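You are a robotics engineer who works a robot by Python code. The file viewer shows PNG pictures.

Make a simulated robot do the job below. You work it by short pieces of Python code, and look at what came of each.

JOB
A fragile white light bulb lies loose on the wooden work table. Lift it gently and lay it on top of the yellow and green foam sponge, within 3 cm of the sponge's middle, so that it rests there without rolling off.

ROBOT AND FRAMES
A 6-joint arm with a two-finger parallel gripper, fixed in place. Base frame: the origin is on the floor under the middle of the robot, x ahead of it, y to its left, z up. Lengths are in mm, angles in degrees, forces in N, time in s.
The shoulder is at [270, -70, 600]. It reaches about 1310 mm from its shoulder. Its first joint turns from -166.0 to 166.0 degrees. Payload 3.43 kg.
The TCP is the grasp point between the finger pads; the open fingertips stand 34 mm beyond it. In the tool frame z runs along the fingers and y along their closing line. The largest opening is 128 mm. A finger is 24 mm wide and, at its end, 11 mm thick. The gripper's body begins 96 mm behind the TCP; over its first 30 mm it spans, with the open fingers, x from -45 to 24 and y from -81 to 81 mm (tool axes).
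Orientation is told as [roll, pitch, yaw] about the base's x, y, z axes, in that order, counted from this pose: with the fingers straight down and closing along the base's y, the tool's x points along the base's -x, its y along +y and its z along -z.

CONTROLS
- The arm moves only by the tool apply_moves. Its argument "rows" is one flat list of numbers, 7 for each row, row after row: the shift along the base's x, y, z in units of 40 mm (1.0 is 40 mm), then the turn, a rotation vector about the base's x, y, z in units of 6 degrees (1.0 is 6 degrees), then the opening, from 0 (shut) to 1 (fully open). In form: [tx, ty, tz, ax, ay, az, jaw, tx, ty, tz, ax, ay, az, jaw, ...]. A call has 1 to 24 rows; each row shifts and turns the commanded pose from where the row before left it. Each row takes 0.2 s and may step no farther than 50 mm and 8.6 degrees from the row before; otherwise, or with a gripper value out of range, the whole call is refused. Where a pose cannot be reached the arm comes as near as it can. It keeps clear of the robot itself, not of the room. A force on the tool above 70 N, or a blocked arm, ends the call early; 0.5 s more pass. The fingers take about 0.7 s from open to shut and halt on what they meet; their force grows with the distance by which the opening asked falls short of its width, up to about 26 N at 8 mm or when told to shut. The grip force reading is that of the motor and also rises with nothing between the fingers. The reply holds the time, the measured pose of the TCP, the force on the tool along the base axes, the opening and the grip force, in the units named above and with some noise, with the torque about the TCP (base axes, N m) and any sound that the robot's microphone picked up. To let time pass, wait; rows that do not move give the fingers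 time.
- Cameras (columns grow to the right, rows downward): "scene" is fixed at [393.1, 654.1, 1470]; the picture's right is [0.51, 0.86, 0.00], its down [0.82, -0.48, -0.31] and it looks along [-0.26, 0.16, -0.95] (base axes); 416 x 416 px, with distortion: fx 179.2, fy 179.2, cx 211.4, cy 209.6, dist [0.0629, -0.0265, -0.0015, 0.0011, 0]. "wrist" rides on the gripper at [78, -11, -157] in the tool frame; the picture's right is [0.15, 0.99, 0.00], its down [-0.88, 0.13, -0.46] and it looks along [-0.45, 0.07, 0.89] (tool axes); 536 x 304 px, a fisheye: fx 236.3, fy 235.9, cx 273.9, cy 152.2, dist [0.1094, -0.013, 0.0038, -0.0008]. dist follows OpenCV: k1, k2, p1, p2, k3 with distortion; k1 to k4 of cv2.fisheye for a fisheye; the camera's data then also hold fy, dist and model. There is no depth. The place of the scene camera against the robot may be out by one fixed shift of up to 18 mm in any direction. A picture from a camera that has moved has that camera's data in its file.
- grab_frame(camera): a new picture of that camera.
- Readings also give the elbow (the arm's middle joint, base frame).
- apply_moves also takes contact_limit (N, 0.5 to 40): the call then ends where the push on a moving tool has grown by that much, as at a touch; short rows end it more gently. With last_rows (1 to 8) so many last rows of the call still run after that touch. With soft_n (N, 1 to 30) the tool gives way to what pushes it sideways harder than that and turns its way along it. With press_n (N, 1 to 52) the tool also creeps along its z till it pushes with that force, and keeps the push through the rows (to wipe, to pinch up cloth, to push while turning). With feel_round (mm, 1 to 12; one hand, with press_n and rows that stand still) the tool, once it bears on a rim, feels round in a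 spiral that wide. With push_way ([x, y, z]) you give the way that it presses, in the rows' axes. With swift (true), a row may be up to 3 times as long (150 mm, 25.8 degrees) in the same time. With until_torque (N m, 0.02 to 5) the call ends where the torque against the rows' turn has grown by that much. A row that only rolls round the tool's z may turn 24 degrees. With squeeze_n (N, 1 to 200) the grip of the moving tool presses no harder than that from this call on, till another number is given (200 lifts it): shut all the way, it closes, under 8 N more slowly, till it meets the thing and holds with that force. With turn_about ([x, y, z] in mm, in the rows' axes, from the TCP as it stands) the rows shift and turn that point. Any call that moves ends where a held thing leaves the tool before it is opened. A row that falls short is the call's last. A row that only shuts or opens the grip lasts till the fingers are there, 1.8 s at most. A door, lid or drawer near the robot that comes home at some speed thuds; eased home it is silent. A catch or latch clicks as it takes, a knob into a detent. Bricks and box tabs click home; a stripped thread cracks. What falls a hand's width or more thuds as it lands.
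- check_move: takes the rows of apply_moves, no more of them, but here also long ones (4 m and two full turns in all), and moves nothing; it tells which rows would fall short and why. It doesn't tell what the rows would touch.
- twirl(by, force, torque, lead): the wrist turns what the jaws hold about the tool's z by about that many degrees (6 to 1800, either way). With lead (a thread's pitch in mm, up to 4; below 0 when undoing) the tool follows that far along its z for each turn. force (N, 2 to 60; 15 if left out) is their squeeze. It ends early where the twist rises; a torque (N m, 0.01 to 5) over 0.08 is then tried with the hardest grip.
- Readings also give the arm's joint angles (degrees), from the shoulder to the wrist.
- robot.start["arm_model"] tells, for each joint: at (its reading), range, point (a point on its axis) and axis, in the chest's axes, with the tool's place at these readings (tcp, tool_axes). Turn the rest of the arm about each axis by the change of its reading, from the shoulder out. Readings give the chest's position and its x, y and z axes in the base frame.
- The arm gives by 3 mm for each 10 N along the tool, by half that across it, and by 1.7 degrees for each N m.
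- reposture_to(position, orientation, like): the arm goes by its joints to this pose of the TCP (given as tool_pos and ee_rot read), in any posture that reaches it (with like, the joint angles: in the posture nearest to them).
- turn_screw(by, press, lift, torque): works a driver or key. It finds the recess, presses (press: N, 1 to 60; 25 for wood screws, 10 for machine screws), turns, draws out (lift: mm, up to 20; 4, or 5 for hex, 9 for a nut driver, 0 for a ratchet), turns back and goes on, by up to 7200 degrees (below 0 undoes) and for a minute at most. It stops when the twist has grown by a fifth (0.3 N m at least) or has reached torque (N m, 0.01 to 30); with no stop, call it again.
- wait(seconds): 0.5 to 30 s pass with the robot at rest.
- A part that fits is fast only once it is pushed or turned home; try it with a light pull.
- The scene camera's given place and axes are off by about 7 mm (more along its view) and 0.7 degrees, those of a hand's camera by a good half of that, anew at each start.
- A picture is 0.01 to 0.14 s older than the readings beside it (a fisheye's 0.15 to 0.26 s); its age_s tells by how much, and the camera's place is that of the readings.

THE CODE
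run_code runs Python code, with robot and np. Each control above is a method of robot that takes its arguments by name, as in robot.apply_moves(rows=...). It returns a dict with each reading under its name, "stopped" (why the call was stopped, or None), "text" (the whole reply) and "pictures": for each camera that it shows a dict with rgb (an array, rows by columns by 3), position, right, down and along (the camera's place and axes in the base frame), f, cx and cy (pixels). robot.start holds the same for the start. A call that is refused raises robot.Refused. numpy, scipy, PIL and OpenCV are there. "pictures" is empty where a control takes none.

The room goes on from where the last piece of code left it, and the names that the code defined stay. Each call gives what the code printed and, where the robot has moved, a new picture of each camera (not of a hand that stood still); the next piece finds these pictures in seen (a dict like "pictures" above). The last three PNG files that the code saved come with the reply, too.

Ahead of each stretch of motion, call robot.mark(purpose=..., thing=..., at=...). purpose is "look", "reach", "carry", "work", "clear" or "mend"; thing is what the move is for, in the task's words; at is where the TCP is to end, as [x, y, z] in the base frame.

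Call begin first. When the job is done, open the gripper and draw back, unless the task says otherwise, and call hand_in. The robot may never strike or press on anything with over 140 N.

Request:
begin()

```text
The code runs in /workdir/runs/start0.
time_s: 0.0
tool_pos: [198.4, 543.6, 1071.2]
ee_rot: [0.1, 0.2, 0.1]
force: [-0.2, 0.2, -0.4]
moment: [0.0, 0.04, 0.02]
opening: 127.7
finger_force: 0.0
joint angles: [-96.8, 11.6, 0.0, 62.9, 0.0, 105.4, 96.8]
elbow: [253.4, 87.5, 1153.6]
chest position: [271.6, 0.0, 597.8]
chest axes: [[1.0, 0.0002, -0.001], [-0.0002, 1.0, -0.001], [0.001, 0.001, 1.0]]
at 0 s; pictures: scene, wrist
```

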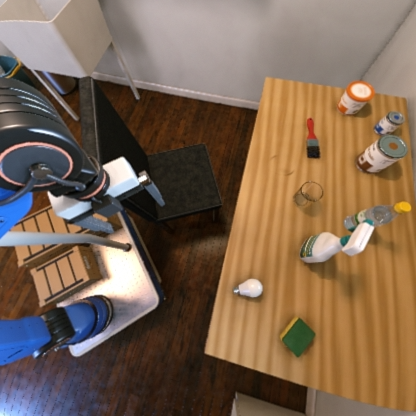

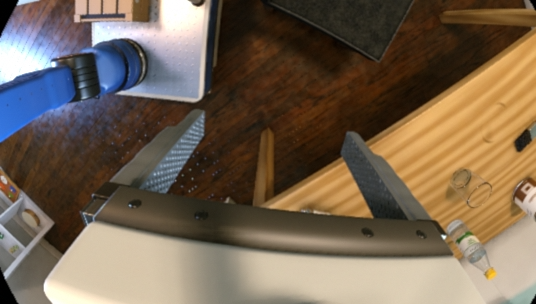

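```python
import cv2
from PIL import Image
s=robot.start
print(s.keys())
for k,v in s.items():
    if k not in('pictures','text'): print(k,v)
for c,p in s['pictures'].items():
    print(c,{k:v for k,v in p.items() if k!='rgb'})
im=s['pictures']['scene']['rgb']
Image.fromarray(im).resize((1248,1248),Image.BICUBIC).save('a.png')
Image.fromarray(im[255:385,205:335]).resize((1040,1040),Image.BICUBIC).save('b.png')
Image.fromarray(s['pictures']['wrist']['rgb']).resize((1608,912),Image.BICUBIC).save('c.png')
```

```text
dict_keys(['stopped', 'text', 'time_s', 'tool_pos', 'ee_rot', 'force', 'moment', 'opening', 'finger_force', 'joint angles', 'elbow', 'chest position', 'chest axes', 'pictures', 'arm_model'])
stopped None
time_s 0.0
tool_pos [198.4, 543.6, 1071.2]
ee_rot [0.1, 0.2, 0.1]
force [-0.2, 0.2, -0.4]
moment [0.0, 0.04, 0.02]
opening 127.7
finger_force 0.0
joint angles [-96.8, 11.6, 0.0, 62.9, 0.0, 105.4, 96.8]
elbow [253.4, 87.5, 1153.6]
chest position [271.6, 0.0, 597.8]
chest axes [[1.0, 0.0002, -0.001], [-0.0002, 1.0, -0.001], [0.001, 0.001, 1.0]]
arm_model {'at': [-96.84, 11.63, 0.0, 62.94, 0.0, 105.38, 96.77], 'range': [[-164.0, 164.0], [-84.0, 118.0], [0.0, 0.0], [2.0, 147.0], [-164.0, 164.0], [-115.0, 115.0], [-172.0, 172.0]], 'point': [[-0.4, -70.4, -163.6], [-0.6, -70.6, 1.4], [-4.9, -36.4, 169.6], [-20.2, 87.1, 553.1], [-36.7, 224.5, 638.0], [-74.9, 541.8, 726.5], [-74.8, 541.9, 656.5]], 'axis': [[0.001, 0.001, -1.0], [-0.9929, -0.1191, -0.0011], [0.0, 0.0, 0.0], [-0.9929, -0.1191, -0.0011], [-0.1151, 0.9569, 0.2668], [-0.9929, -0.1191, -0.0011], [0.0009, 0.0018, -1.0]], 'slides': [False, False, False, False, False, False, False], 'tcp': [-74.7, 542.3, 475.5], 'tool_axes': [[-1.0, -0.0013, -0.0009], [-0.0013, 1.0, 0.0018], [0.0009, 0.0018, -1.0]]}
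scene {'position': array([ 393.1,  654.1, 1470. ]), 'right': array([0.5075, 0.8617, 0.    ]), 'down': array([ 0.8201, -0.483 , -0.3069]), 'along': array([-0.2644,  0.1557, -0.9518]), 'f': 179.2, 'cx': 211.4, 'cy': 209.6, 'fy': 179.2, 'dist': array([ 0.0629, -0.0265, -0.0015,  0.0011,  0.    ]), 'model': 'radial', 'age_s': 0.09}
wrist {'position': array([ 118.4,  532.6, 1227.9]), 'right': array([-1.465e-01,  9.892e-01,  6.000e-04]), 'down': array([0.8798, 0.13  , 0.4574]), 'along': array([ 0.4524,  0.0675, -0.8893]), 'f': 236.3, 'cx': 273.9, 'cy': 152.2, 'fy': 235.9, 'dist': array([ 0.1094, -0.013 ,  0.0038, -0.0008]), 'model': 'fisheye', 'age_s': 0.244}
at 0 s; pictures: a.png, b.png, c.png
```

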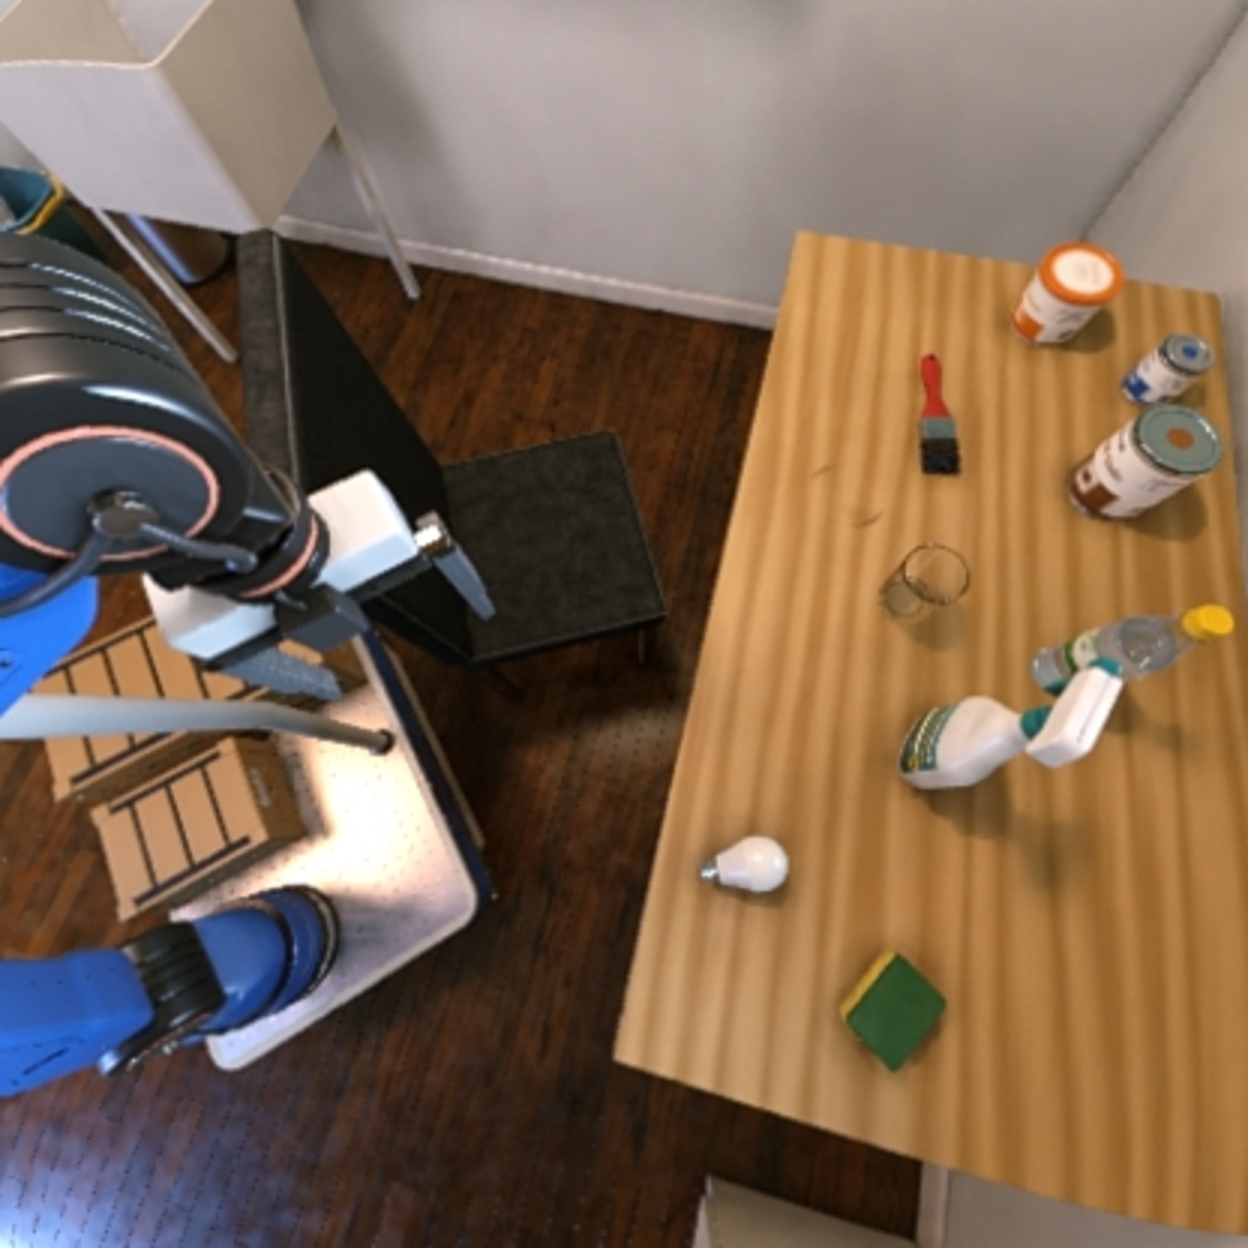

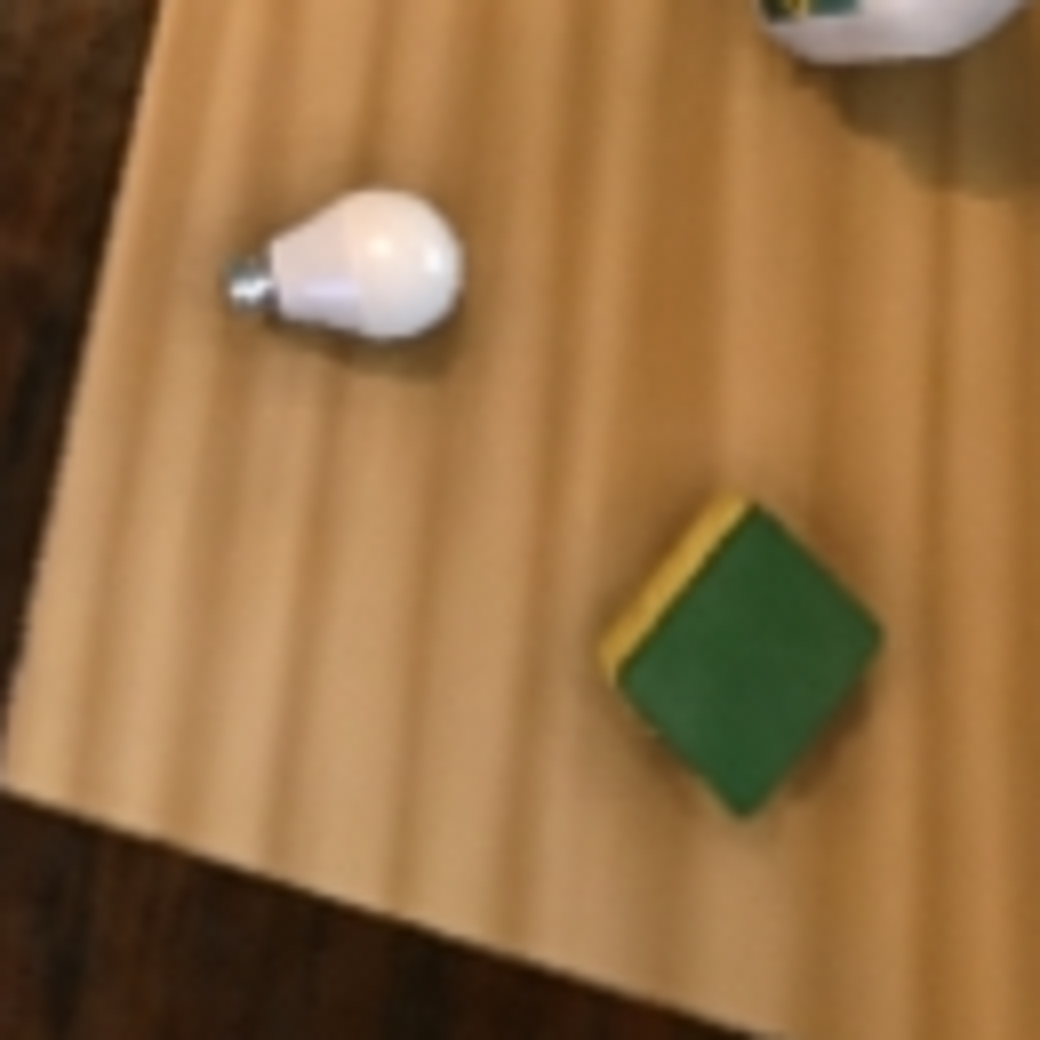

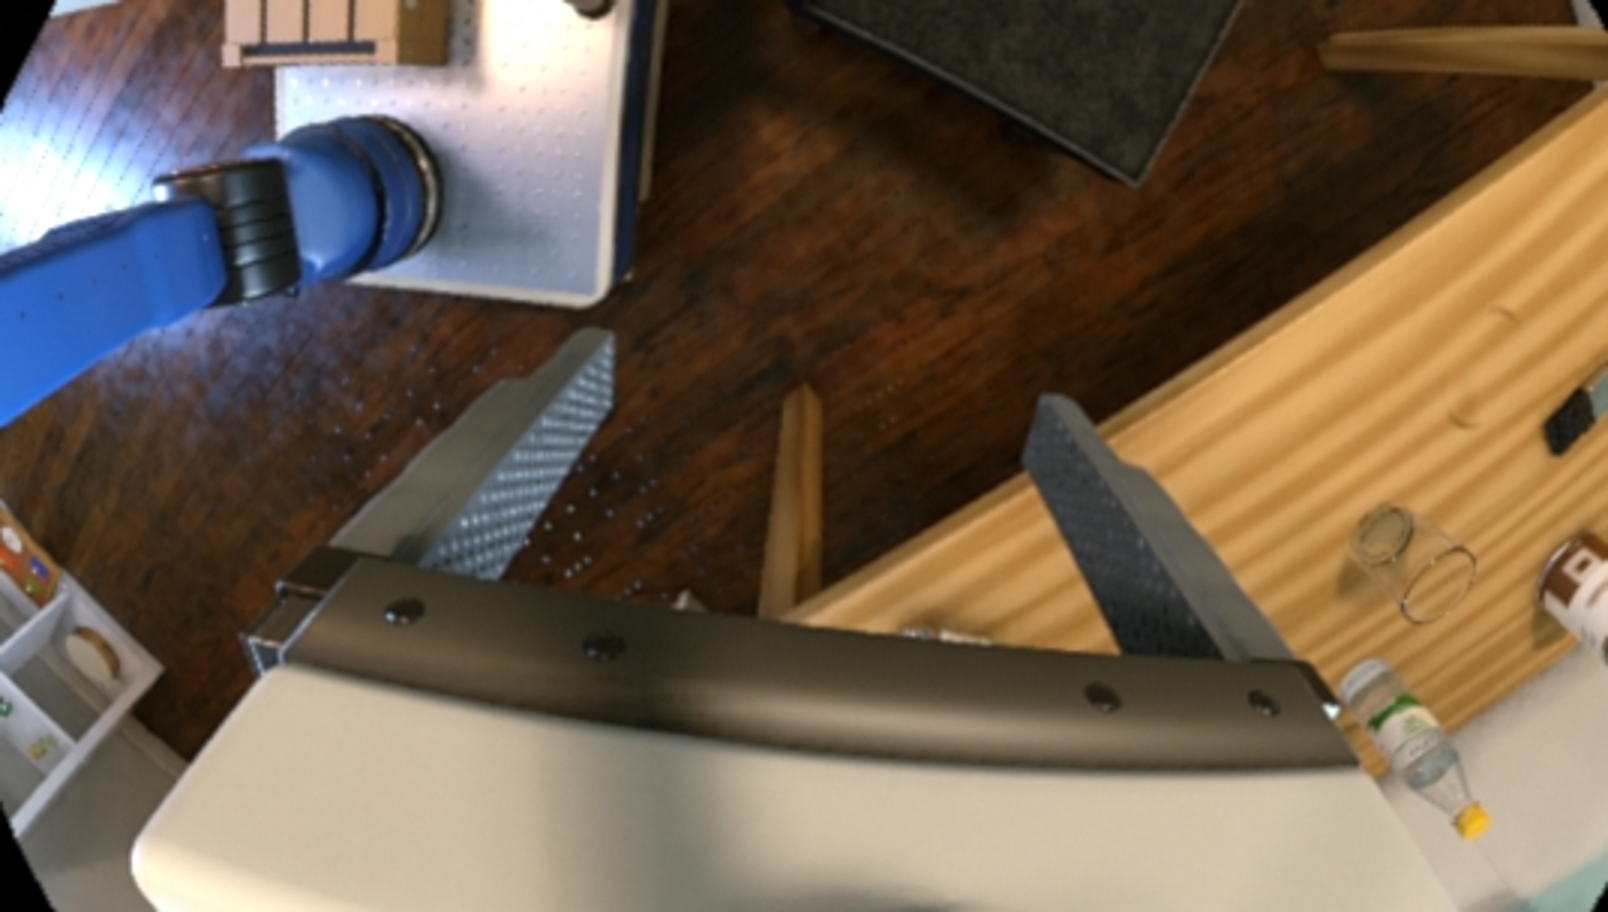

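```python
from scipy.spatial.transform import Rotation as Rot
def Kof(p): return np.array([[p['f'],0,p['cx']],[0,p['fy'],p['cy']],[0,0,1.]])
def Rof(p): return np.array([p['right'],p['down'],p['along']]).T
def ray(p,uv):
    a=np.array(uv,float).reshape(-1,1,2)
    if p['model']=='fisheye': n=cv2.fisheye.undistortPoints(a,Kof(p),np.array(p['dist'],float))
    else: n=cv2.undistortPointsIter(a,Kof(p),np.array(p['dist'],float),None,None,(3,100,1e-9))
    n=n.reshape(-1,2); d=np.c_[n,np.ones(len(n))]@Rof(p).T
    d/=np.linalg.norm(d,axis=1)[:,None]
    return d[0] if np.ndim(uv)==1 else d
def proj(p,X):
    X=np.array(X,float); c=(X.reshape(-1,3)-p['position'])@Rof(p)
    if p['model']=='fisheye': u,_=cv2.fisheye.projectPoints(c.reshape(-1,1,3),np.zeros(3),np.zeros(3),Kof(p),np.array(p['dist'],float))
    else: u,_=cv2.projectPoints(c.reshape(-1,1,3),np.zeros(3),np.zeros(3),Kof(p),np.array(p['dist'],float))
    u=u.reshape(-1,2); return u[0] if X.ndim==1 else u
def onz(p,uv,z):
    d=ray(p,uv); t=(z-p['position'][2])/d[...,2]; return p['position']+d*np.array(t)[...,None]
def tri(obs):
    A=np.zeros((3,3));b=np.zeros(3)
    for p,uv in obs:
        d=ray(p,uv);M=np.eye(3)-np.outer(d,d);A+=M;b+=M@p['position']
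    X=np.linalg.solve(A,b)
    return X,[float(np.linalg.norm(np.cross(X-p['position'],ray(p,uv)))) for p,uv in obs]
np.set_printoptions(precision=1,suppress=True)
S0=s['pictures']['scene'];W0=s['pictures']['wrist']
f=lambda x,y,k=3:((x+.5)/k-.5,(y+.5)/k-.5)
for n,a,b in [('mark1',(823,470),(1505,314)),('mark2',(866,519),(1463,420)),('glassbase',(903,596),(1385,533)),('glasstop',(936,574),(1438,585)),('cap',(1211,622),(1472,822)),('brush',(941,470),(1552,438))]:
    print(n,tri([(S0,f(*a)),(W0,f(*b))]))
```

```text
mark1 (array([ 129.2, 1136.1,  758.7]), [9.478613954905061, 9.478613954905645])
mark2 (array([ 229.4, 1135.6,  763.7]), [10.204321882868754, 10.204321882869122])
glassbase (array([ 350. , 1102. ,  768.3]), [10.143729036792067, 10.143729036792223])
glasstop (array([ 352.9, 1103.6,  846.5]), [9.843593170626955, 9.843593170626914])
cap (array([ 530.7, 1198.9,  965.6]), [11.501656566345934, 11.501656566345668])
brush (array([ 222.9, 1272.6,  769. ]), [10.888351888420734, 10.888351888420702])
at 0 s; pictures: none, as the robot has not moved
```

```python
g=lambda x,y:((x+.5)/8-.5+205,(y+.5)/8-.5+255)
for zt in (740,760,780):
    print('zt',zt)
    c=onz(S0,g(387,265),zt+30); t=onz(S0,g(228,285),zt+12)
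    print('globe',c,'tip',t,'dia',np.linalg.norm(onz(S0,g(385,190),zt+30)-onz(S0,g(388,340),zt+30)), np.degrees(np.arctan2(*(c-t)[1::-1])),np.linalg.norm(c-t))
    sp=onz(S0,[g(757,503),g(886,632),g(746,821),g(616,685)],zt+30);print(sp,sp.mean(0),np.linalg.norm(sp-np.roll(sp,1,0),axis=1))
    print('corners',onz(S0,[f(617,1058),f(798,232),f(1220,292)],zt))
print('spray base',onz(S0,f(930,755),760),'top',onz(S0,f(1075,715),1000))
```

```text
zt 740
globe [525.4 747.5 770. ] tip [499.4 682.8 752. ] dia 60.71179863725161 68.16082237799529 72.012332646319
[[676.9 829.  770. ]
 [738.4 844.5 770. ]
 [759.7 754.4 770. ]
 [698.6 738.2 770. ]] [718.4 791.5 770. ] [93.4 63.4 92.6 63.3]
corners [[ 611.4  501.6  740. ]
 [-308.7 1406.7  740. ]
 [ 176.  1936.2  740. ]]
zt 760
globe [521.6 744.9 790. ] tip [496.5 682.  772. ] dia 58.97717581904442 68.21418348447101 70.03934547633307
[[668.8 824.  790. ]
 [728.5 839.  790. ]
 [749.3 751.5 790. ]
 [689.9 735.8 790. ]] [709.1 787.6 790. ] [90.7 61.6 89.9 61.5]
corners [[ 605.4  505.8  760. ]
 [-289.5 1386.1  760. ]
 [ 181.9 1901.1  760. ]]
zt 780
globe [517.8 742.2 810. ] tip [493.5 681.2 792. ] dia 57.24255300083723 68.27086027511673 68.07034435620996
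[[660.7 819.  810. ]
 [718.6 833.6 810. ]
 [738.8 748.7 810. ]
 [681.1 733.4 810. ]] [699.8 783.7 810. ] [88.1 59.8 87.3 59.7]
corners [[ 599.4  509.9  780. ]
 [-270.3 1365.5  780. ]
 [ 187.9 1866.   780. ]]
spray base [ 529.5 1007.3  760. ] top [ 517.6 1013.5 1000. ]
at 0 s; pictures: none, as the robot has not moved
```

```python
print('pole base',tri([(S0,f(385,741)),(W0,f(590,3))]))
R0=np.diag([-1.,1,-1])
def Rtool(rpy): return Rot.from_euler('xyz',rpy,degrees=True).as_matrix()@R0
Rt=Rtool(s['ee_rot']); camoff=Rt.T@(W0['position']-np.array(s['tool_pos'])); camR=Rt.T@Rof(W0)
def wcam(pos,yaw):
    R=Rtool([0,0,yaw]);p=dict(W0);p['position']=np.array(pos)+R@camoff;M=R@camR;p['right'],p['down'],p['along']=M.T;return p
for z in (900,930):
    w=wcam([520,742,z],68)
    print(proj(w,[[521,745,790],[496,682,772],[669,824,790],[728,839,790],[749,751,790],[690,736,790]]))
def mkrows(p0,r0,p1,r1,j0,j1,n,ease=True):
    t=np.linspace(0,1,n+1)
    if ease: t=0.5*t+0.5*(3*t**2-2*t**3)
    dv=(Rot.from_euler('xyz',r1,degrees=True)*Rot.from_euler('xyz',r0,degrees=True).inv()).as_rotvec(degrees=True)
    dp=np.array(p1,float)-np.array(p0,float); rows=[]
    for i in range(n):
        d=t[i+1]-t[i]; rows+=list(dp*d/40)+list(dv*d/6)+[j0+(j1-j0)*t[i+1]]
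    return [float(x) for x in rows]
rows=mkrows(s['tool_pos'],s['ee_rot'],[520,742,910],[0,0,68],1,0.8,13)
print(robot.check_move(rows=rows)['text'])
```

```text
pole base (array([ 16.6, 251.9, 314.8]), [14.914083295180488, 14.914083295180538])
[[273.  111.6]
 [281.2  51.9]
 [186.1 187.9]
 [157.2 201.9]
 [118.8 155.8]
 [146.8 137. ]]
[[273.2 104.6]
 [280.6  50.4]
 [192.1 176.6]
 [164.4 190.4]
 [129.3 146.6]
 [156.4 128.4]]
every row is in reach
at 0 s; pictures: scene, wrist
```

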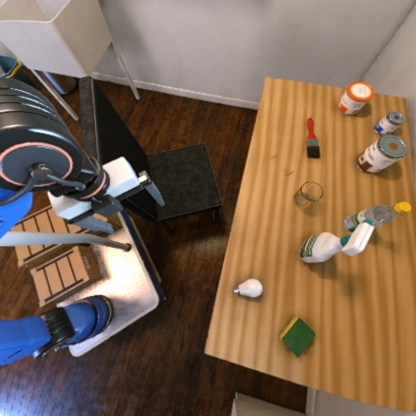

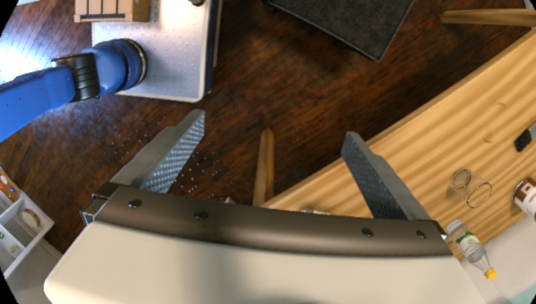

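```python
robot.mark(purpose="reach",thing="white light bulb",at=[520,742,905])
rows=mkrows(s['tool_pos'],s['ee_rot'],[520,742,905],[0,0,68],1,0.72,14)
r=robot.apply_moves(rows=rows);print(r['text'])
W1=robot.grab_frame(camera='wrist')['pictures']['wrist']
S1=robot.grab_frame(camera='scene')['pictures']['scene']
Image.fromarray(W1['rgb']).resize((1608,912),Image.BICUBIC).save('c.png')
Image.fromarray(S1['rgb']).resize((1248,1248),Image.BICUBIC).save('a.png')
```

```text
time_s: 3.9
tool_pos: [518.0, 743.4, 903.5]
ee_rot: [0.2, -0.2, 67.9]
force: [0.4, -0.1, 0.2]
moment: [-0.03, 0.02, 0.02]
opening: 92.0
finger_force: 0.2
joint angles: [-73.0, 35.7, 0.0, 45.3, 0.0, 98.6, 5.1]
elbow: [380.0, 284.7, 1037.9]
joints allow a turn about the tool's z of: [160.0, -170.0]
chest position: [270.9, 2.1, 598.9]
chest axes: [[1.0, 0.0, -0.0014], [0.0, 1.0, -0.002], [0.0014, 0.002, 1.0]]
at 4 s; pictures: scene, wrist, c.png, a.png
```

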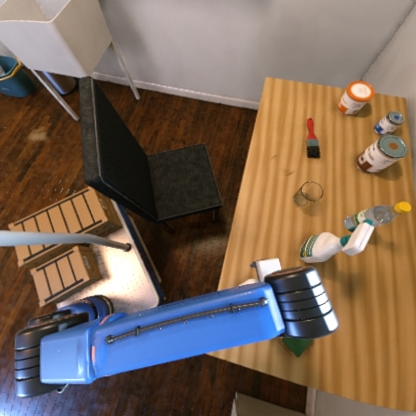

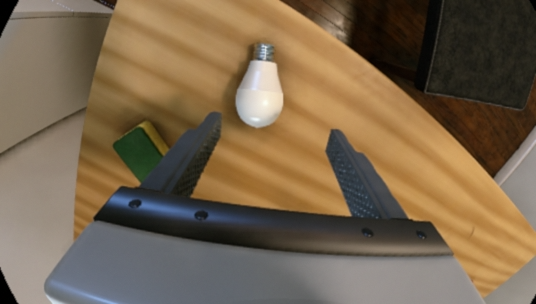

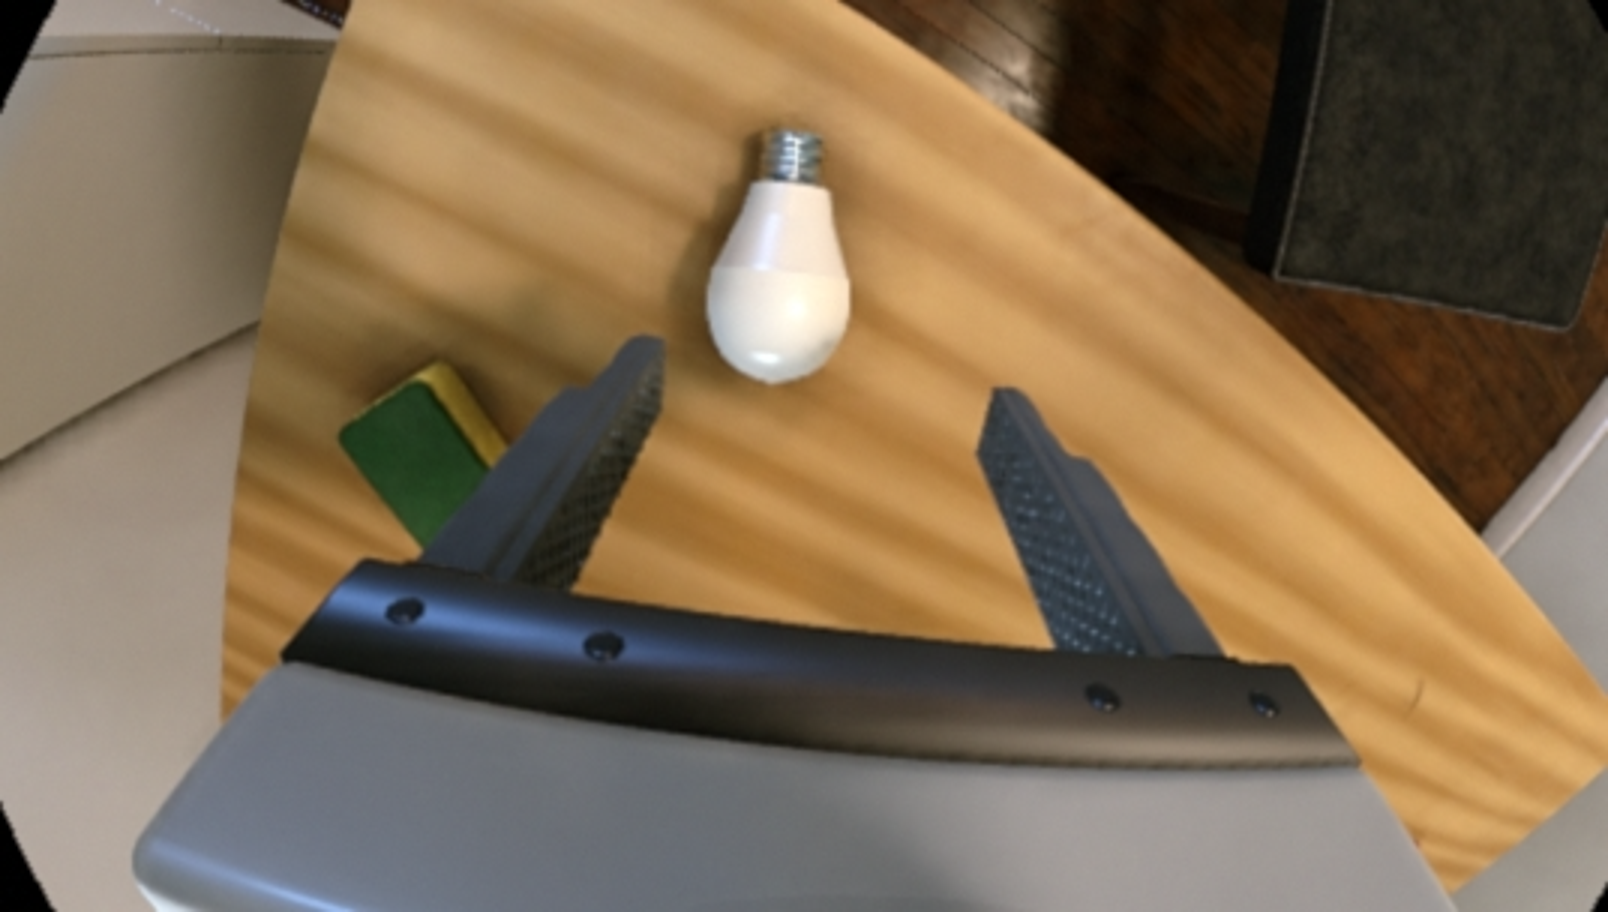

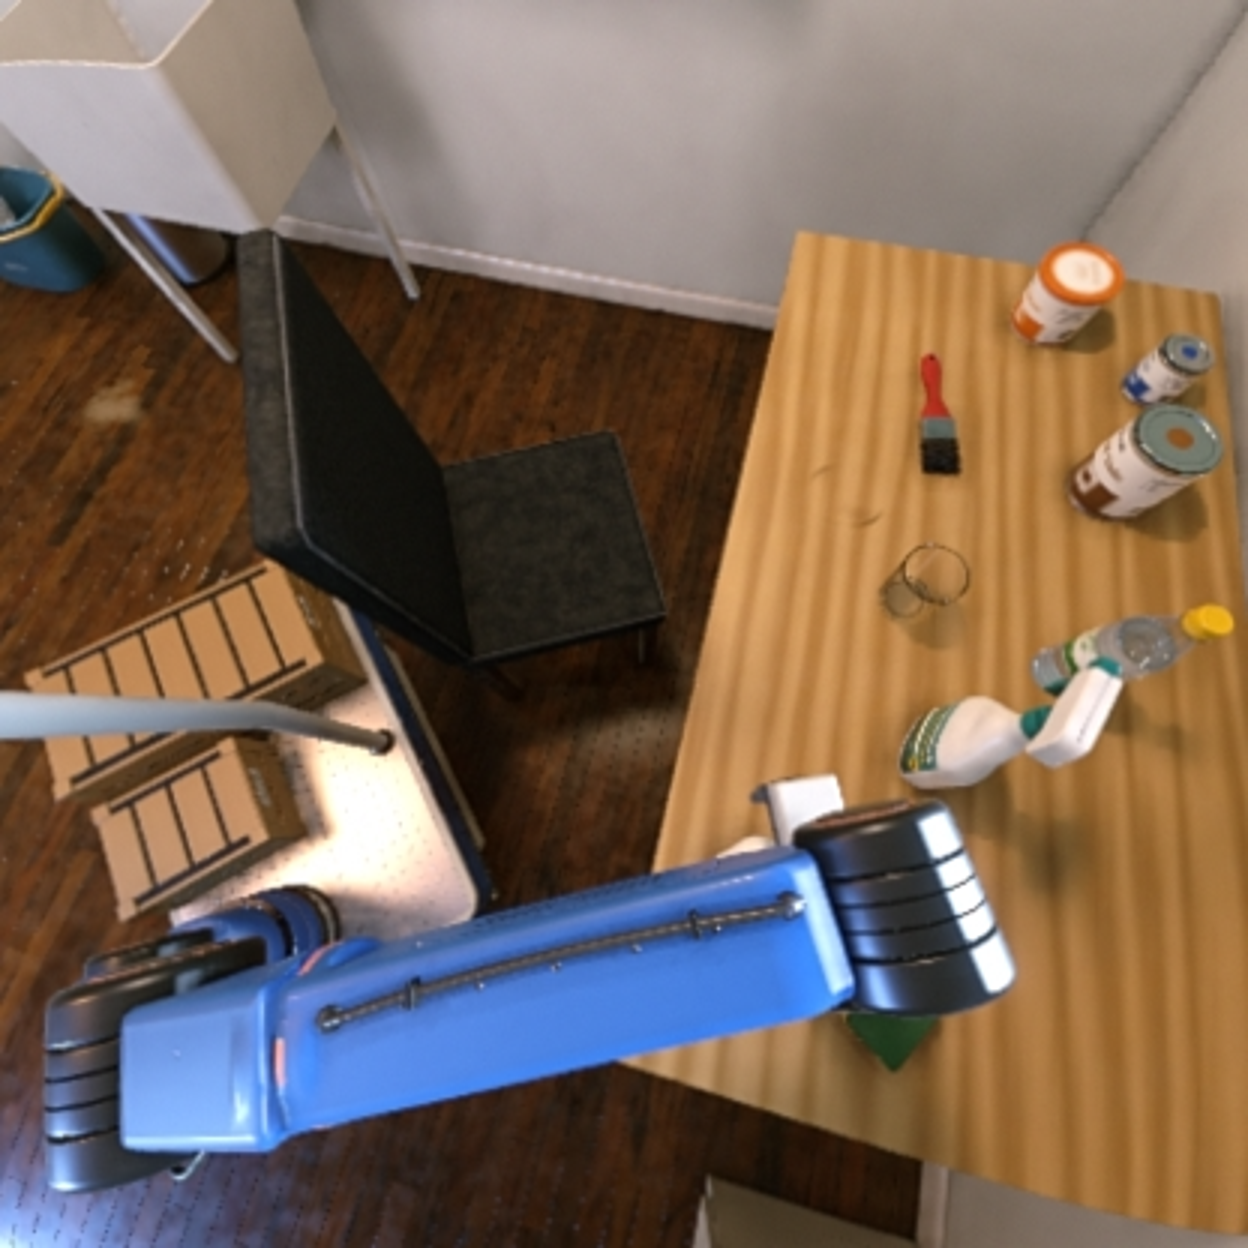

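```python
print('mark1',tri([(W0,f(1505,314)),(W1,f(1419,697))]))
print('globe',tri([(S0,g(387,265)),(W1,f(778,308))]))
print('sp c1',tri([(S0,g(746,821)),(W1,f(337,436))]))
print('sp c2',tri([(S0,g(616,685)),(W1,f(420,377))]))
# globe outline
def edgefit(p,c0,r0,angs):
    im=p['rgb'].astype(np.float32); b=im[...,2]
    pts=[]
    for a in np.radians(angs):
        rr=np.linspace(r0*.7,r0*1.35,120); xs=c0[0]+rr*np.cos(a); ys=c0[1]+rr*np.sin(a)
        v=cv2.remap(b,xs.astype(np.float32)[None],ys.astype(np.float32)[None],cv2.INTER_CUBIC)[0]
        dv=np.gradient(np.convolve(v,np.ones(5)/5,'same'))[5:-5]; i=np.argmin(dv)+5; pts.append((xs[i],ys[i]))
    d=ray(p,pts); n=np.linalg.lstsq(d,np.ones(len(d)),rcond=None)[0]; ca=1/np.linalg.norm(n)
    return n*ca,np.arccos(ca),np.degrees(np.arccos(d@n*ca)).std()
dW,aW,e=edgefit(W1,f(778,308),24,np.arange(-10,195,8));print(dW*1000,np.degrees(aW),e,proj(W1,W1['position']+dW*100))
dS,aS,e=edgefit(S0,g(387,265),9.4,np.arange(-100,95,8));print(dS*1000,np.degrees(aS),e,proj(S0,S0['position']+dS*100))
for D in (56,58,60,62):
    print(D,W1['position']+dW*D/2/np.sin(aW),S0['position']+dS*D/2/np.sin(aS))
# fingertips
R=Rtool(r['ee_rot']);P=np.array(r['tool_pos'])
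tips=np.array([[x,y,34] for y in(-46,46) for x in (-12,12,-8,8)])
print((proj(W1,P+tips@R.T)+.5)*3-.5)
Image.fromarray(W1['rgb'][30:170,190:360]).resize((1360,1120),Image.BICUBIC).save('c.png')
```

```text
mark1 (array([ 135.5, 1133.6,  751.5]), [0.011276010108563325, 0.011276010108740062])
globe (array([548.9, 763.8, 657.8]), [2.640032833831963, 2.6400328338321297])
sp c1 (array([751.5, 743.3, 790.1]), [8.505406524241597, 8.505406524241469])
sp c2 (array([691.6, 727.9, 791.3]), [8.07012061428681, 8.070120614286898])
[ 123.   241.7 -962.5] 5.6620252512185045 0.08804047894851262 [258.7 103. ]
[ 183.2  132.6 -974.1] 2.3435991980096893 0.06619291911852136 [253.3 287.3]
56 [535.5 733.6 787.4] [518.6 744.9 803. ]
58 [536.8 736.1 777.7] [523.1 748.1 779.2]
60 [538.  738.5 767.9] [527.5 751.4 755.4]
62 [539.2 741.  758.2] [532.  754.6 731.6]
[[669.1 419. ]
 [674.  342.9]
 [669.9 406.8]
 [673.1 356.1]
 [970.1 459.8]
 [989.3 387.8]
 [973.3 448.3]
 [986.  400.3]]
at 4 s; pictures: c.png
```

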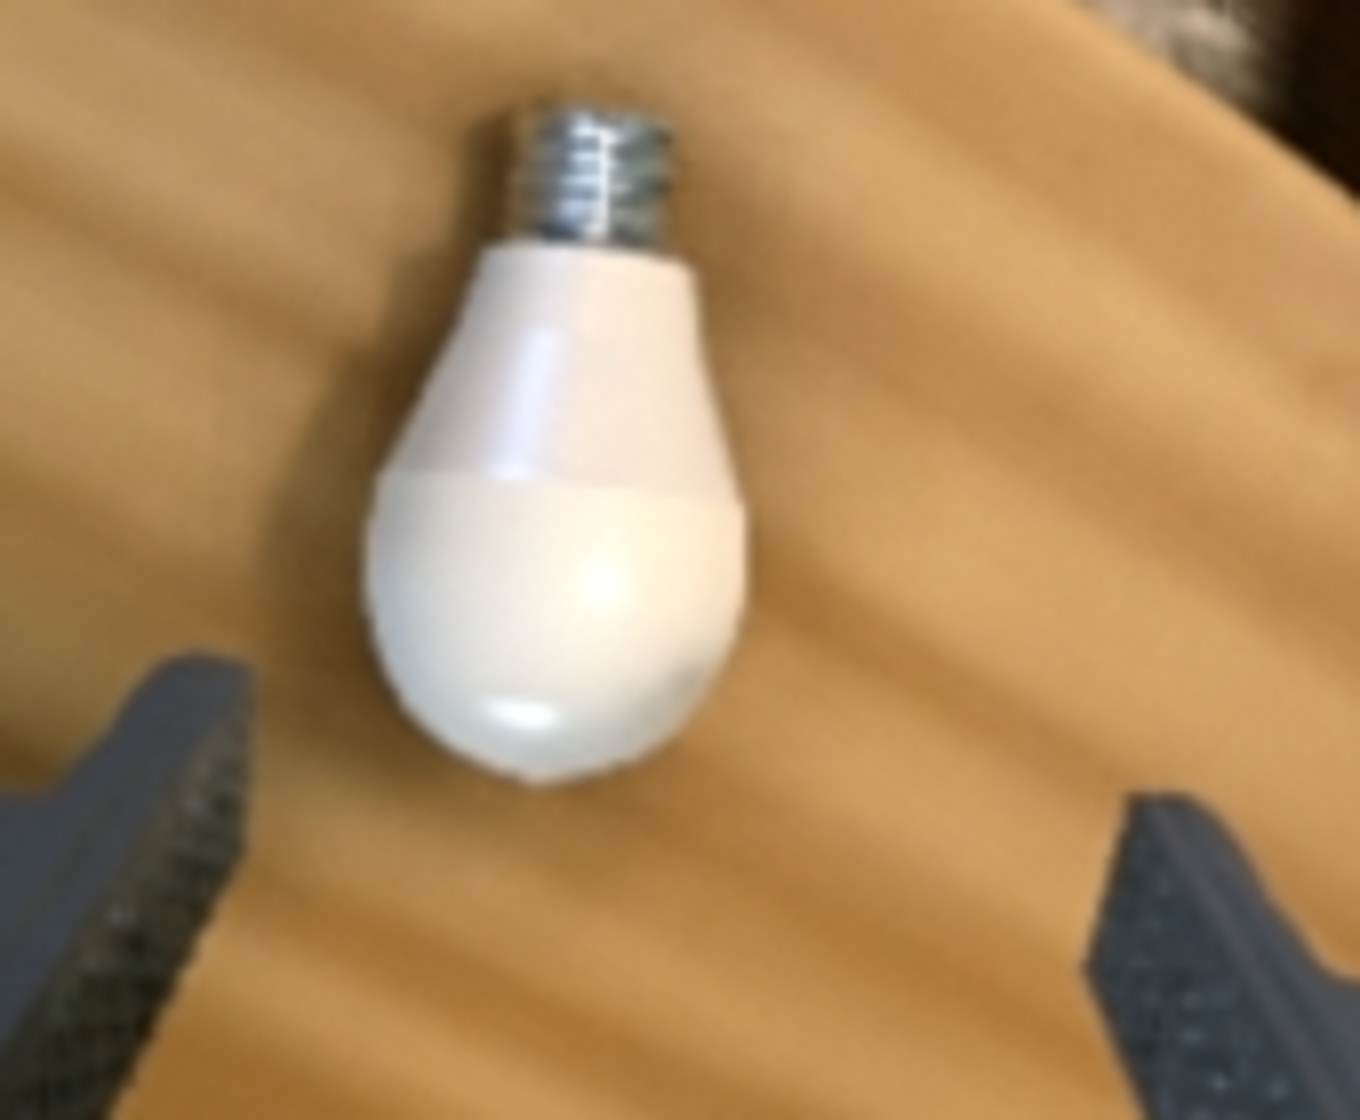

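```python
from scipy.optimize import least_squares
def edgepts(p,pts,half=4):
    im=p['rgb'].astype(np.float32); b=im[...,0]*.5+im[...,1]*.5
    pts=np.array(pts,float); out=[]
    for a,c in zip(pts[:-1],pts[1:]):
        t=(c-a)/np.linalg.norm(c-a); n=np.array([-t[1],t[0]])
        for k in (0.0,.33,.66):
            m=a+(c-a)*k; rr=np.linspace(-half,half,81)
            v=0
            for o in(-2,-1,0,1,2):
                q=m+o*t+rr[:,None]*n; v=v+cv2.remap(b,q[:,0].astype(np.float32)[None],q[:,1].astype(np.float32)[None],cv2.INTER_CUBIC)[0]
            dv=np.abs(np.gradient(np.convolve(v,np.ones(7)/7,'same')))[7:-7]; out.append(m+rr[np.argmax(dv)+7]*n)
    return np.array(out)
F=lambda L:[f(*a) for a in L]
eW1=edgepts(W1,F([(860,14),(1000,106),(1150,218),(1300,352),(1470,520)]))
eS=edgepts(S0,F([(622,1035),(660,845),(700,655),(750,432),(795,245)]))
e2W1=edgepts(W1,F([(347,15),(305,145),(265,300),(238,465),(224,620)]))
e2S=edgepts(S0,F([(630,1062),(760,1105),(900,1151)]))
Image.fromarray(W0['rgb'][0:220,250:536]).resize((1716,1320),Image.BICUBIC).save('c.png')
for z in (745,750,755):
    for p,e in((W1,eW1),(S0,eS),(W1,e2W1),(S0,e2S)):
        X=onz(p,e,z)[:,:2]; c=X.mean(0); u,sv,vt=np.linalg.svd(X-c); n=vt[1]*np.sign(vt[1][0])
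        print(z,'%.2f %.1f %.2f'%(np.degrees(np.arctan2(n[1],n[0])),n@(np.array([540,740])-c),((X-c)@n).std()))
```

```text
745 44.97 123.7 0.30
745 45.32 125.8 0.34
745 -45.18 -237.8 0.43
745 -45.24 -220.4 0.10
750 44.97 123.0 0.30
750 45.32 126.1 0.34
750 -45.18 -234.5 0.43
750 -45.24 -218.6 0.10
755 44.97 122.3 0.29
755 45.32 126.4 0.34
755 -45.18 -231.1 0.42
755 -45.24 -216.8 0.10
at 4 s; pictures: c.png
```

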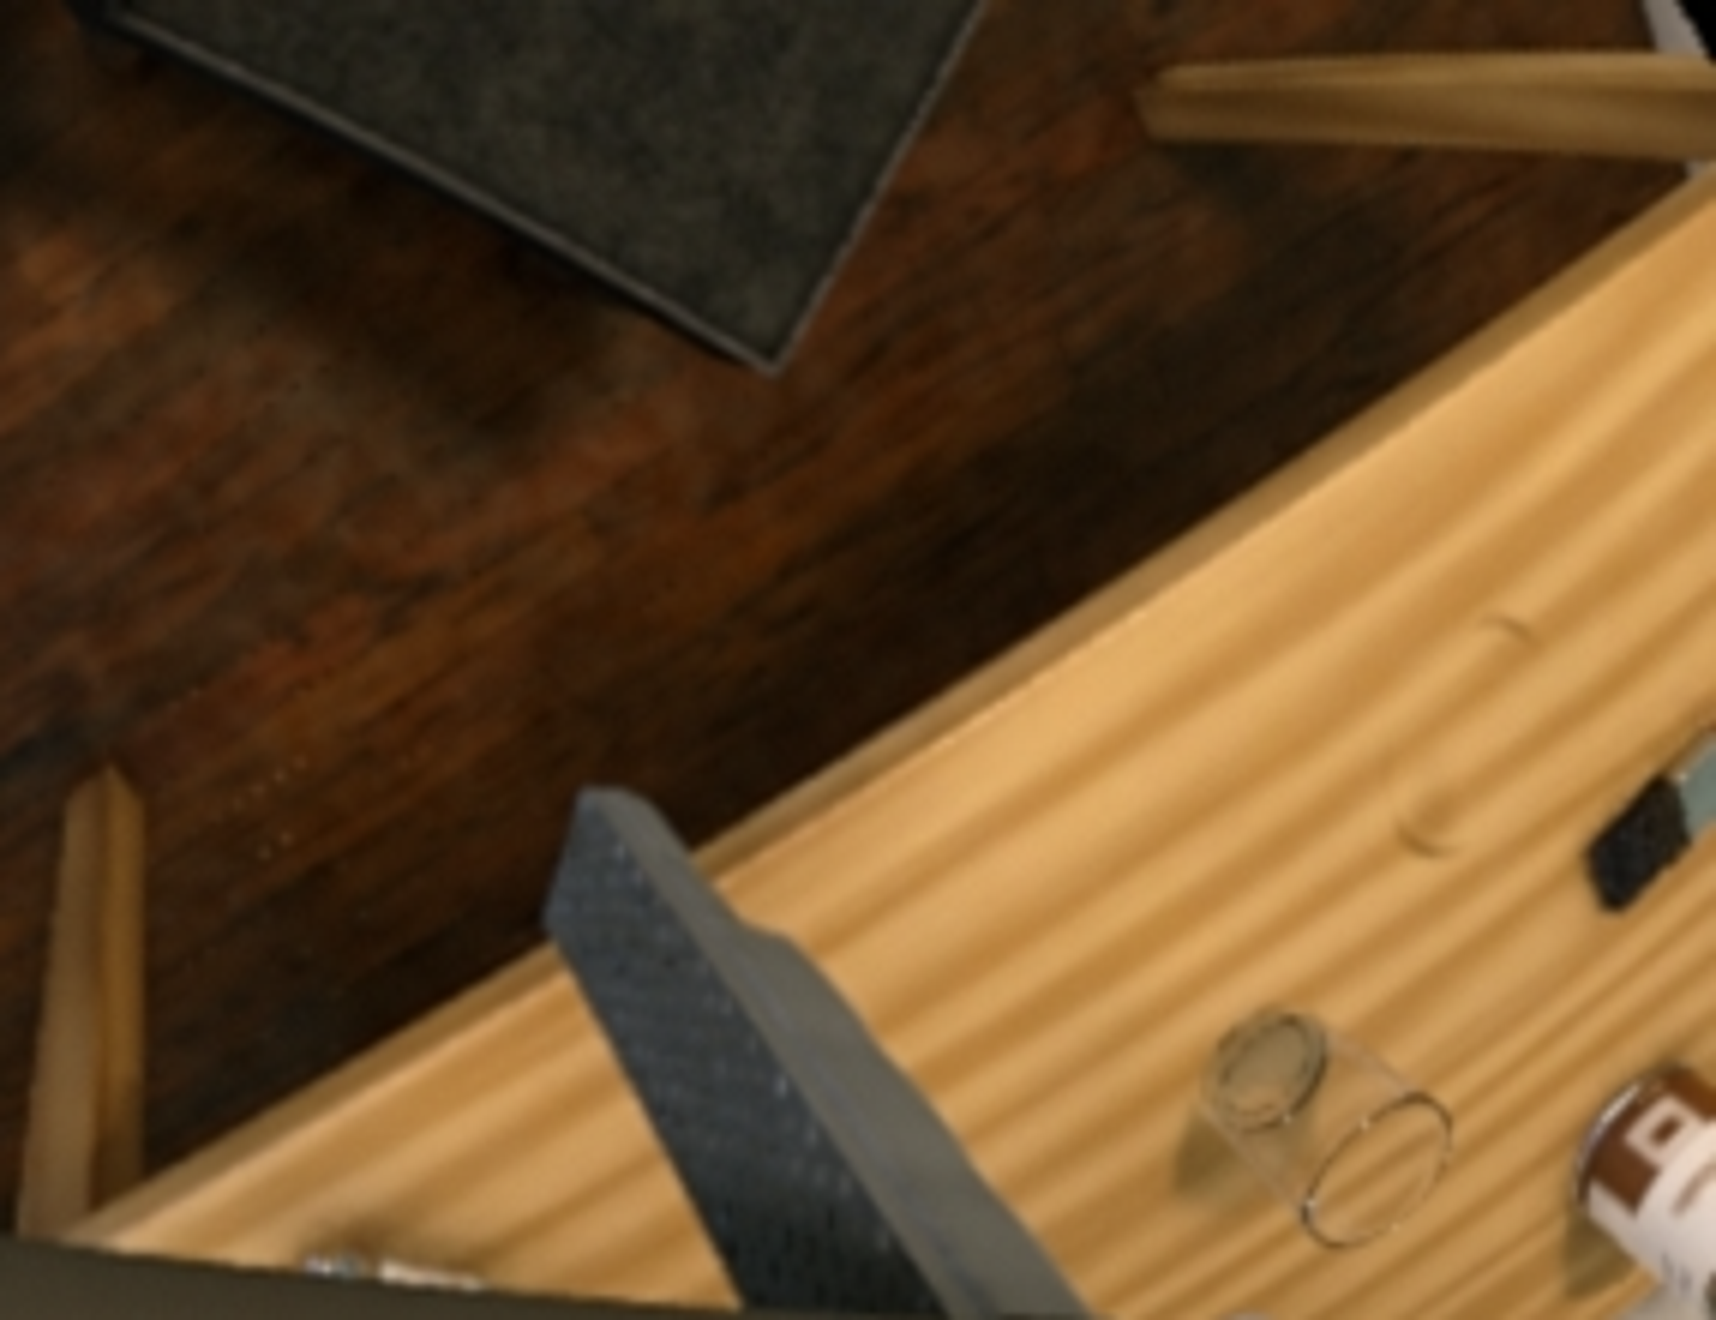

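```python
h=lambda x,y:((x+.5)/6-.5+250,(y+.5)/6-.5)
eW0=np.r_[edgepts(W0,[h(160,1212),h(350,1100),h(530,992)],2.0),edgepts(W0,[h(760,862),h(1000,705),h(1300,495),h(1500,350),h(1690,208)],2.0)]
def adj(p,x,tool=False):
    q=dict(p);M=Rof(p); q['position']=p['position']+M@x[:3]; M=M@Rot.from_rotvec(np.radians(x[3:6])).as_matrix(); q['right'],q['down'],q['along']=M.T; return q
cams={'S':S0,'0':W0,'1':W1}
feats=[('mark1',1,{'S':f(823,470),'0':h(1508,625),'1':f(1419,697)}),
('mark2',1,{'S':f(866,520),'0':h(1422,845)}),
('gb',0,{'S':f(903,596),'0':h(1270,1068)}),
('gt',0,{'S':f(936,574),'0':h(1378,1170)}),
('cap',0,{'S':f(1211,622),'0':f(1472,822)}),
('c1',0,{'S':g(746,821),'1':f(337,436)}),
('c2',0,{'S':g(616,685),'1':f(420,377)}),
('chair',0,{'S':f(665,614),'0':h(773,372),'1':f(1573,330)}),
('chair2',0,{'S':f(472,660),'0':h(108,12),'1':f(1278,277)}),
('corner',1,{'S':f(798,232),'1':f(1618,758)}),
][:-1]
X0=np.array([tri([(cams[k],v) for k,v in o.items()])[0] for n,t,o in feats])
uW=proj(W1,W1['position']+dW*100);uS=proj(S0,S0['position']+dS*100)
P1=np.array(r['tool_pos']);Rt1=Rtool(r['ee_rot'])
def res(x):
    C={'S':adj(S0,x[:6]),'0':adj(W0,x[6:12]),'1':adj(W1,x[6:12])}
    zt,ang,d1,d2=x[12:16];B=x[16:19];rad=x[19];X=x[20:].reshape(-1,3)
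    o=[x[:3]/12,x[3:6]/.6,x[6:9]/3,x[9:12]/.4]
    for (n,t,ob),Xi in zip(feats,X):
        for k,v in ob.items(): o.append((proj(C[k],Xi)-v)/.7)
        if t:o.append([(Xi[2]-zt)/.5])
    a=np.radians(ang);n1=np.array([np.cos(a),np.sin(a)]);n2=np.array([np.sin(a),-np.cos(a)])
    for k,e,n,d in(('1',eW1,n1,d1),('S',eS,n1,d1),('0',eW0,n1,d1),('1',e2W1,n2,d2),('S',e2S,n2,d2)):
        o.append(((onz(C[k],e,zt)[:,:2]-[540,740])@n-d)/3)
    o+=[(proj(C['1'],B)-uW)/.5,(proj(C['S'],B)-uS)/.5,[(B[2]-zt-rad)/.7],[(rad/np.linalg.norm(B-C['1']['position'])-np.sin(aW))*236/.3]]
    o.append((proj(C['1'],P1+Rt1@np.array([0,0,34.]))-f(824,397))/2)
    return np.concatenate(o)
x0=np.r_[np.zeros(12),750,45,-123,234,537,736,780,29,X0.ravel()]
so=least_squares(res,x0,loss='soft_l1');x=so.x
sd=np.sqrt(np.diag(np.linalg.inv(so.jac.T@so.jac)))
print(x[:20],'\n',sd[:20],'\n',x[20:].reshape(-1,3),so.cost,np.abs(so.fun).max())
Sc=adj(S0,x[:6]);W1c=adj(W1,x[6:12]);zt=x[12];B=x[16:19]
k8=lambda x,y:((x+.5)/8-.5+190,(y+.5)/8-.5+30)
cap=onz(W1c,k8(600,110),zt+13);neck=onz(W1c,k8(588,255),zt+17)
print('cap',cap,'neck',neck,np.degrees(np.arctan2(*(B-cap)[1::-1])),np.degrees(np.arctan2(*(B-neck)[1::-1])),np.linalg.norm((B-cap)[:2]))
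print('capw',np.linalg.norm(onz(W1c,k8(515,170),zt+15)-onz(W1c,k8(675,185),zt+15)))
for z in (778,783):
    sp=onz(Sc,[g(757,503),g(886,632),g(746,821),g(616,685)],z);print(sp,sp.mean(0),np.linalg.norm(sp-np.roll(sp,1,0),axis=1))
print(onz(W1c,f(441,360),zt),onz(Sc,g(600,660),zt))
```

```text
[ -12.2   10.6   -7.3   -0.4    0.2   -0.5    1.1    0.4   -1.8    0.6
    0.3   -1.1  743.7   45.8 -128.2  240.6  535.4  734.8  773.2   29.6] 
 [7.6 6.7 6.  0.5 0.5 0.6 1.9 2.6 3.5 0.3 0.3 0.5 5.5 0.6 2.9 5.1 2.1 2.7
 5.3 0.5] 
 [[ 118.5 1135.7  743.6]
 [ 224.5 1143.8  743.7]
 [ 347.9 1114.1  746.5]
 [ 349.9 1115.8  827.7]
 [ 538.2 1228.2  943. ]
 [ 775.8  743.6  765.7]
 [ 716.6  727.6  758.8]
 [  96.3  820.1  766.3]
 [ -18.3  494.9  308.1]] 298.3048532121274 183.09845927486876
cap [512.5 666.1 756.7] neck [519.1 687.1 760.7] 71.55301685329633 71.13522968061508 72.45128437148107
capw 24.6737925612642
[[685.6 815.6 778. ]
 [747.2 831.7 778. ]
 [769.2 741.9 778. ]
 [708.  725.1 778. ]] [727.5 778.6 778. ] [93.2 63.6 92.5 63.5]
[[683.6 814.4 783. ]
 [744.7 830.3 783. ]
 [766.6 741.1 783. ]
 [705.8 724.5 783. ]] [725.1 777.6 783. ] [92.6 63.1 91.8 63. ]
[711.4 725.4 743.7] [712.8 729.  743.7]
at 4 s; pictures: none, as the robot has not moved
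```

```python
feats=feats[:7]+[('chair',0,{'S':f(665,614),'0':h(773,372),'1':f(1278,277)}),('chair2',0,{'S':f(613,432),'1':f(1573,330)})]
X0=np.array([tri([(cams[k],v) for k,v in o.items()])[0] for n,t,o in feats])
x0=np.r_[np.zeros(12),750,45,-123,234,537,736,780,29,X0.ravel()]
so=least_squares(res,x0,loss='soft_l1');x=so.x
sd=np.sqrt(np.diag(np.linalg.inv(so.jac.T@so.jac)))
print(x[:20],'\n',sd[:20],'\n',x[20:].reshape(-1,3),so.cost,np.abs(so.fun).max())
Sc=adj(S0,x[:6]);W1c=adj(W1,x[6:12]);zt=x[12];B=x[16:19]
cap=onz(W1c,k8(600,110),zt+13);neck=onz(W1c,k8(588,255),zt+17)
print('cap',cap,'neck',neck,np.degrees(np.arctan2(*(B-cap)[1::-1])),np.degrees(np.arctan2(*(B-neck)[1::-1])),np.linalg.norm((B-cap)[:2]))
print('capw',np.linalg.norm(onz(W1c,k8(515,170),zt+15)-onz(W1c,k8(675,185),zt+15)))
for z in (775,780):
    sp=onz(Sc,[g(757,503),g(886,632),g(746,821),g(616,685)],z);print(sp,sp.mean(0),np.linalg.norm(sp-np.roll(sp,1,0),axis=1))
print(onz(W1c,f(441,360),zt),onz(Sc,g(600,660),zt))
```

```text
[   2.9   14.7   -4.2   -0.1   -0.5    0.1    1.5    0.6   -0.9   -0.
    0.1   -0.5  747.1   45.3 -124.6  236.5  536.   737.3  776.4   29.3] 
 [6.4 5.7 5.1 0.4 0.5 0.4 1.8 1.9 3.  0.2 0.2 0.4 4.5 0.4 1.9 4.2 1.9 1.9
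 4.3 0.5] 
 [[ 128.9 1136.1  747.2]
 [ 235.2 1141.8  747.1]
 [ 355.7 1105.2  757. ]
 [ 358.  1108.8  835.3]
 [ 540.  1209.   954.3]
 [ 769.4  742.4  774.1]
 [ 712.2  727.7  766.3]
 [ 127.   870.4  480.5]
 [-270.4  980.8  498.1]] 5.6312244703514125 1.2541076112897243
cap [512.5 669.8 760.1] neck [519.3 690.5 764.1] 70.8191621294967 70.3639905321689 71.49721397179044
capw 24.34737209979498
[[686.7 816.3 775. ]
 [747.3 831.5 775. ]
 [768.9 742.5 775. ]
 [708.5 726.5 775. ]] [727.8 779.2 775. ] [92.4 62.6 91.5 62.5]
[[684.7 815.1 780. ]
 [744.9 830.2 780. ]
 [766.3 741.8 780. ]
 [706.3 725.9 780. ]] [725.5 778.3 780. ] [91.7 62.1 90.9 62. ]
[710.1 726.5 747.1] [710.3 729.3 747.1]
at 4 s; pictures: none, as the robot has not moved
```

```python
ax=np.array([np.cos(np.radians(70.5)),np.sin(np.radians(70.5)),0])
G=B-3*ax
cmd=np.array([520,742,905.]);cr=[0,0,68]
tgt=np.array([G[0]+1.5,G[1]-1,835.])
robot.mark(purpose="reach",thing="white light bulb",at=[float(G[0]),float(G[1]),786.])
r2=robot.apply_moves(rows=mkrows(cmd,cr,tgt,[0,0,70.5],.72,.72,5));print(r2['text'])
cmd=tgt;cr=[0,0,70.5]
q=robot.grab_frame(camera='wrist');W2=q['pictures']['wrist'];print(q.get('tool_pos'))
Image.fromarray(W2['rgb']).resize((1608,912),Image.BICUBIC).save('c.png')
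```

```text
time_s: 6.0
tool_pos: [535.2, 732.0, 838.0]
ee_rot: [-0.2, 0.2, 70.6]
force: [0.5, -0.5, -0.6]
moment: [0.0, -0.03, 0.02]
opening: 92.0
finger_force: 0.1
joint angles: [-71.8, 33.8, 0.0, 56.6, -0.3, 89.6, 1.3]
elbow: [381.3, 267.4, 1050.3]
joints allow a turn about the tool's z of: [170.0, -170.0]
chest position: [270.9, 2.0, 598.9]
chest axes: [[1.0, 0.0, -0.0014], [0.0, 1.0, -0.0019], [0.0014, 0.0019, 1.0]]
None
at 6 s; pictures: scene, wrist, c.png
```

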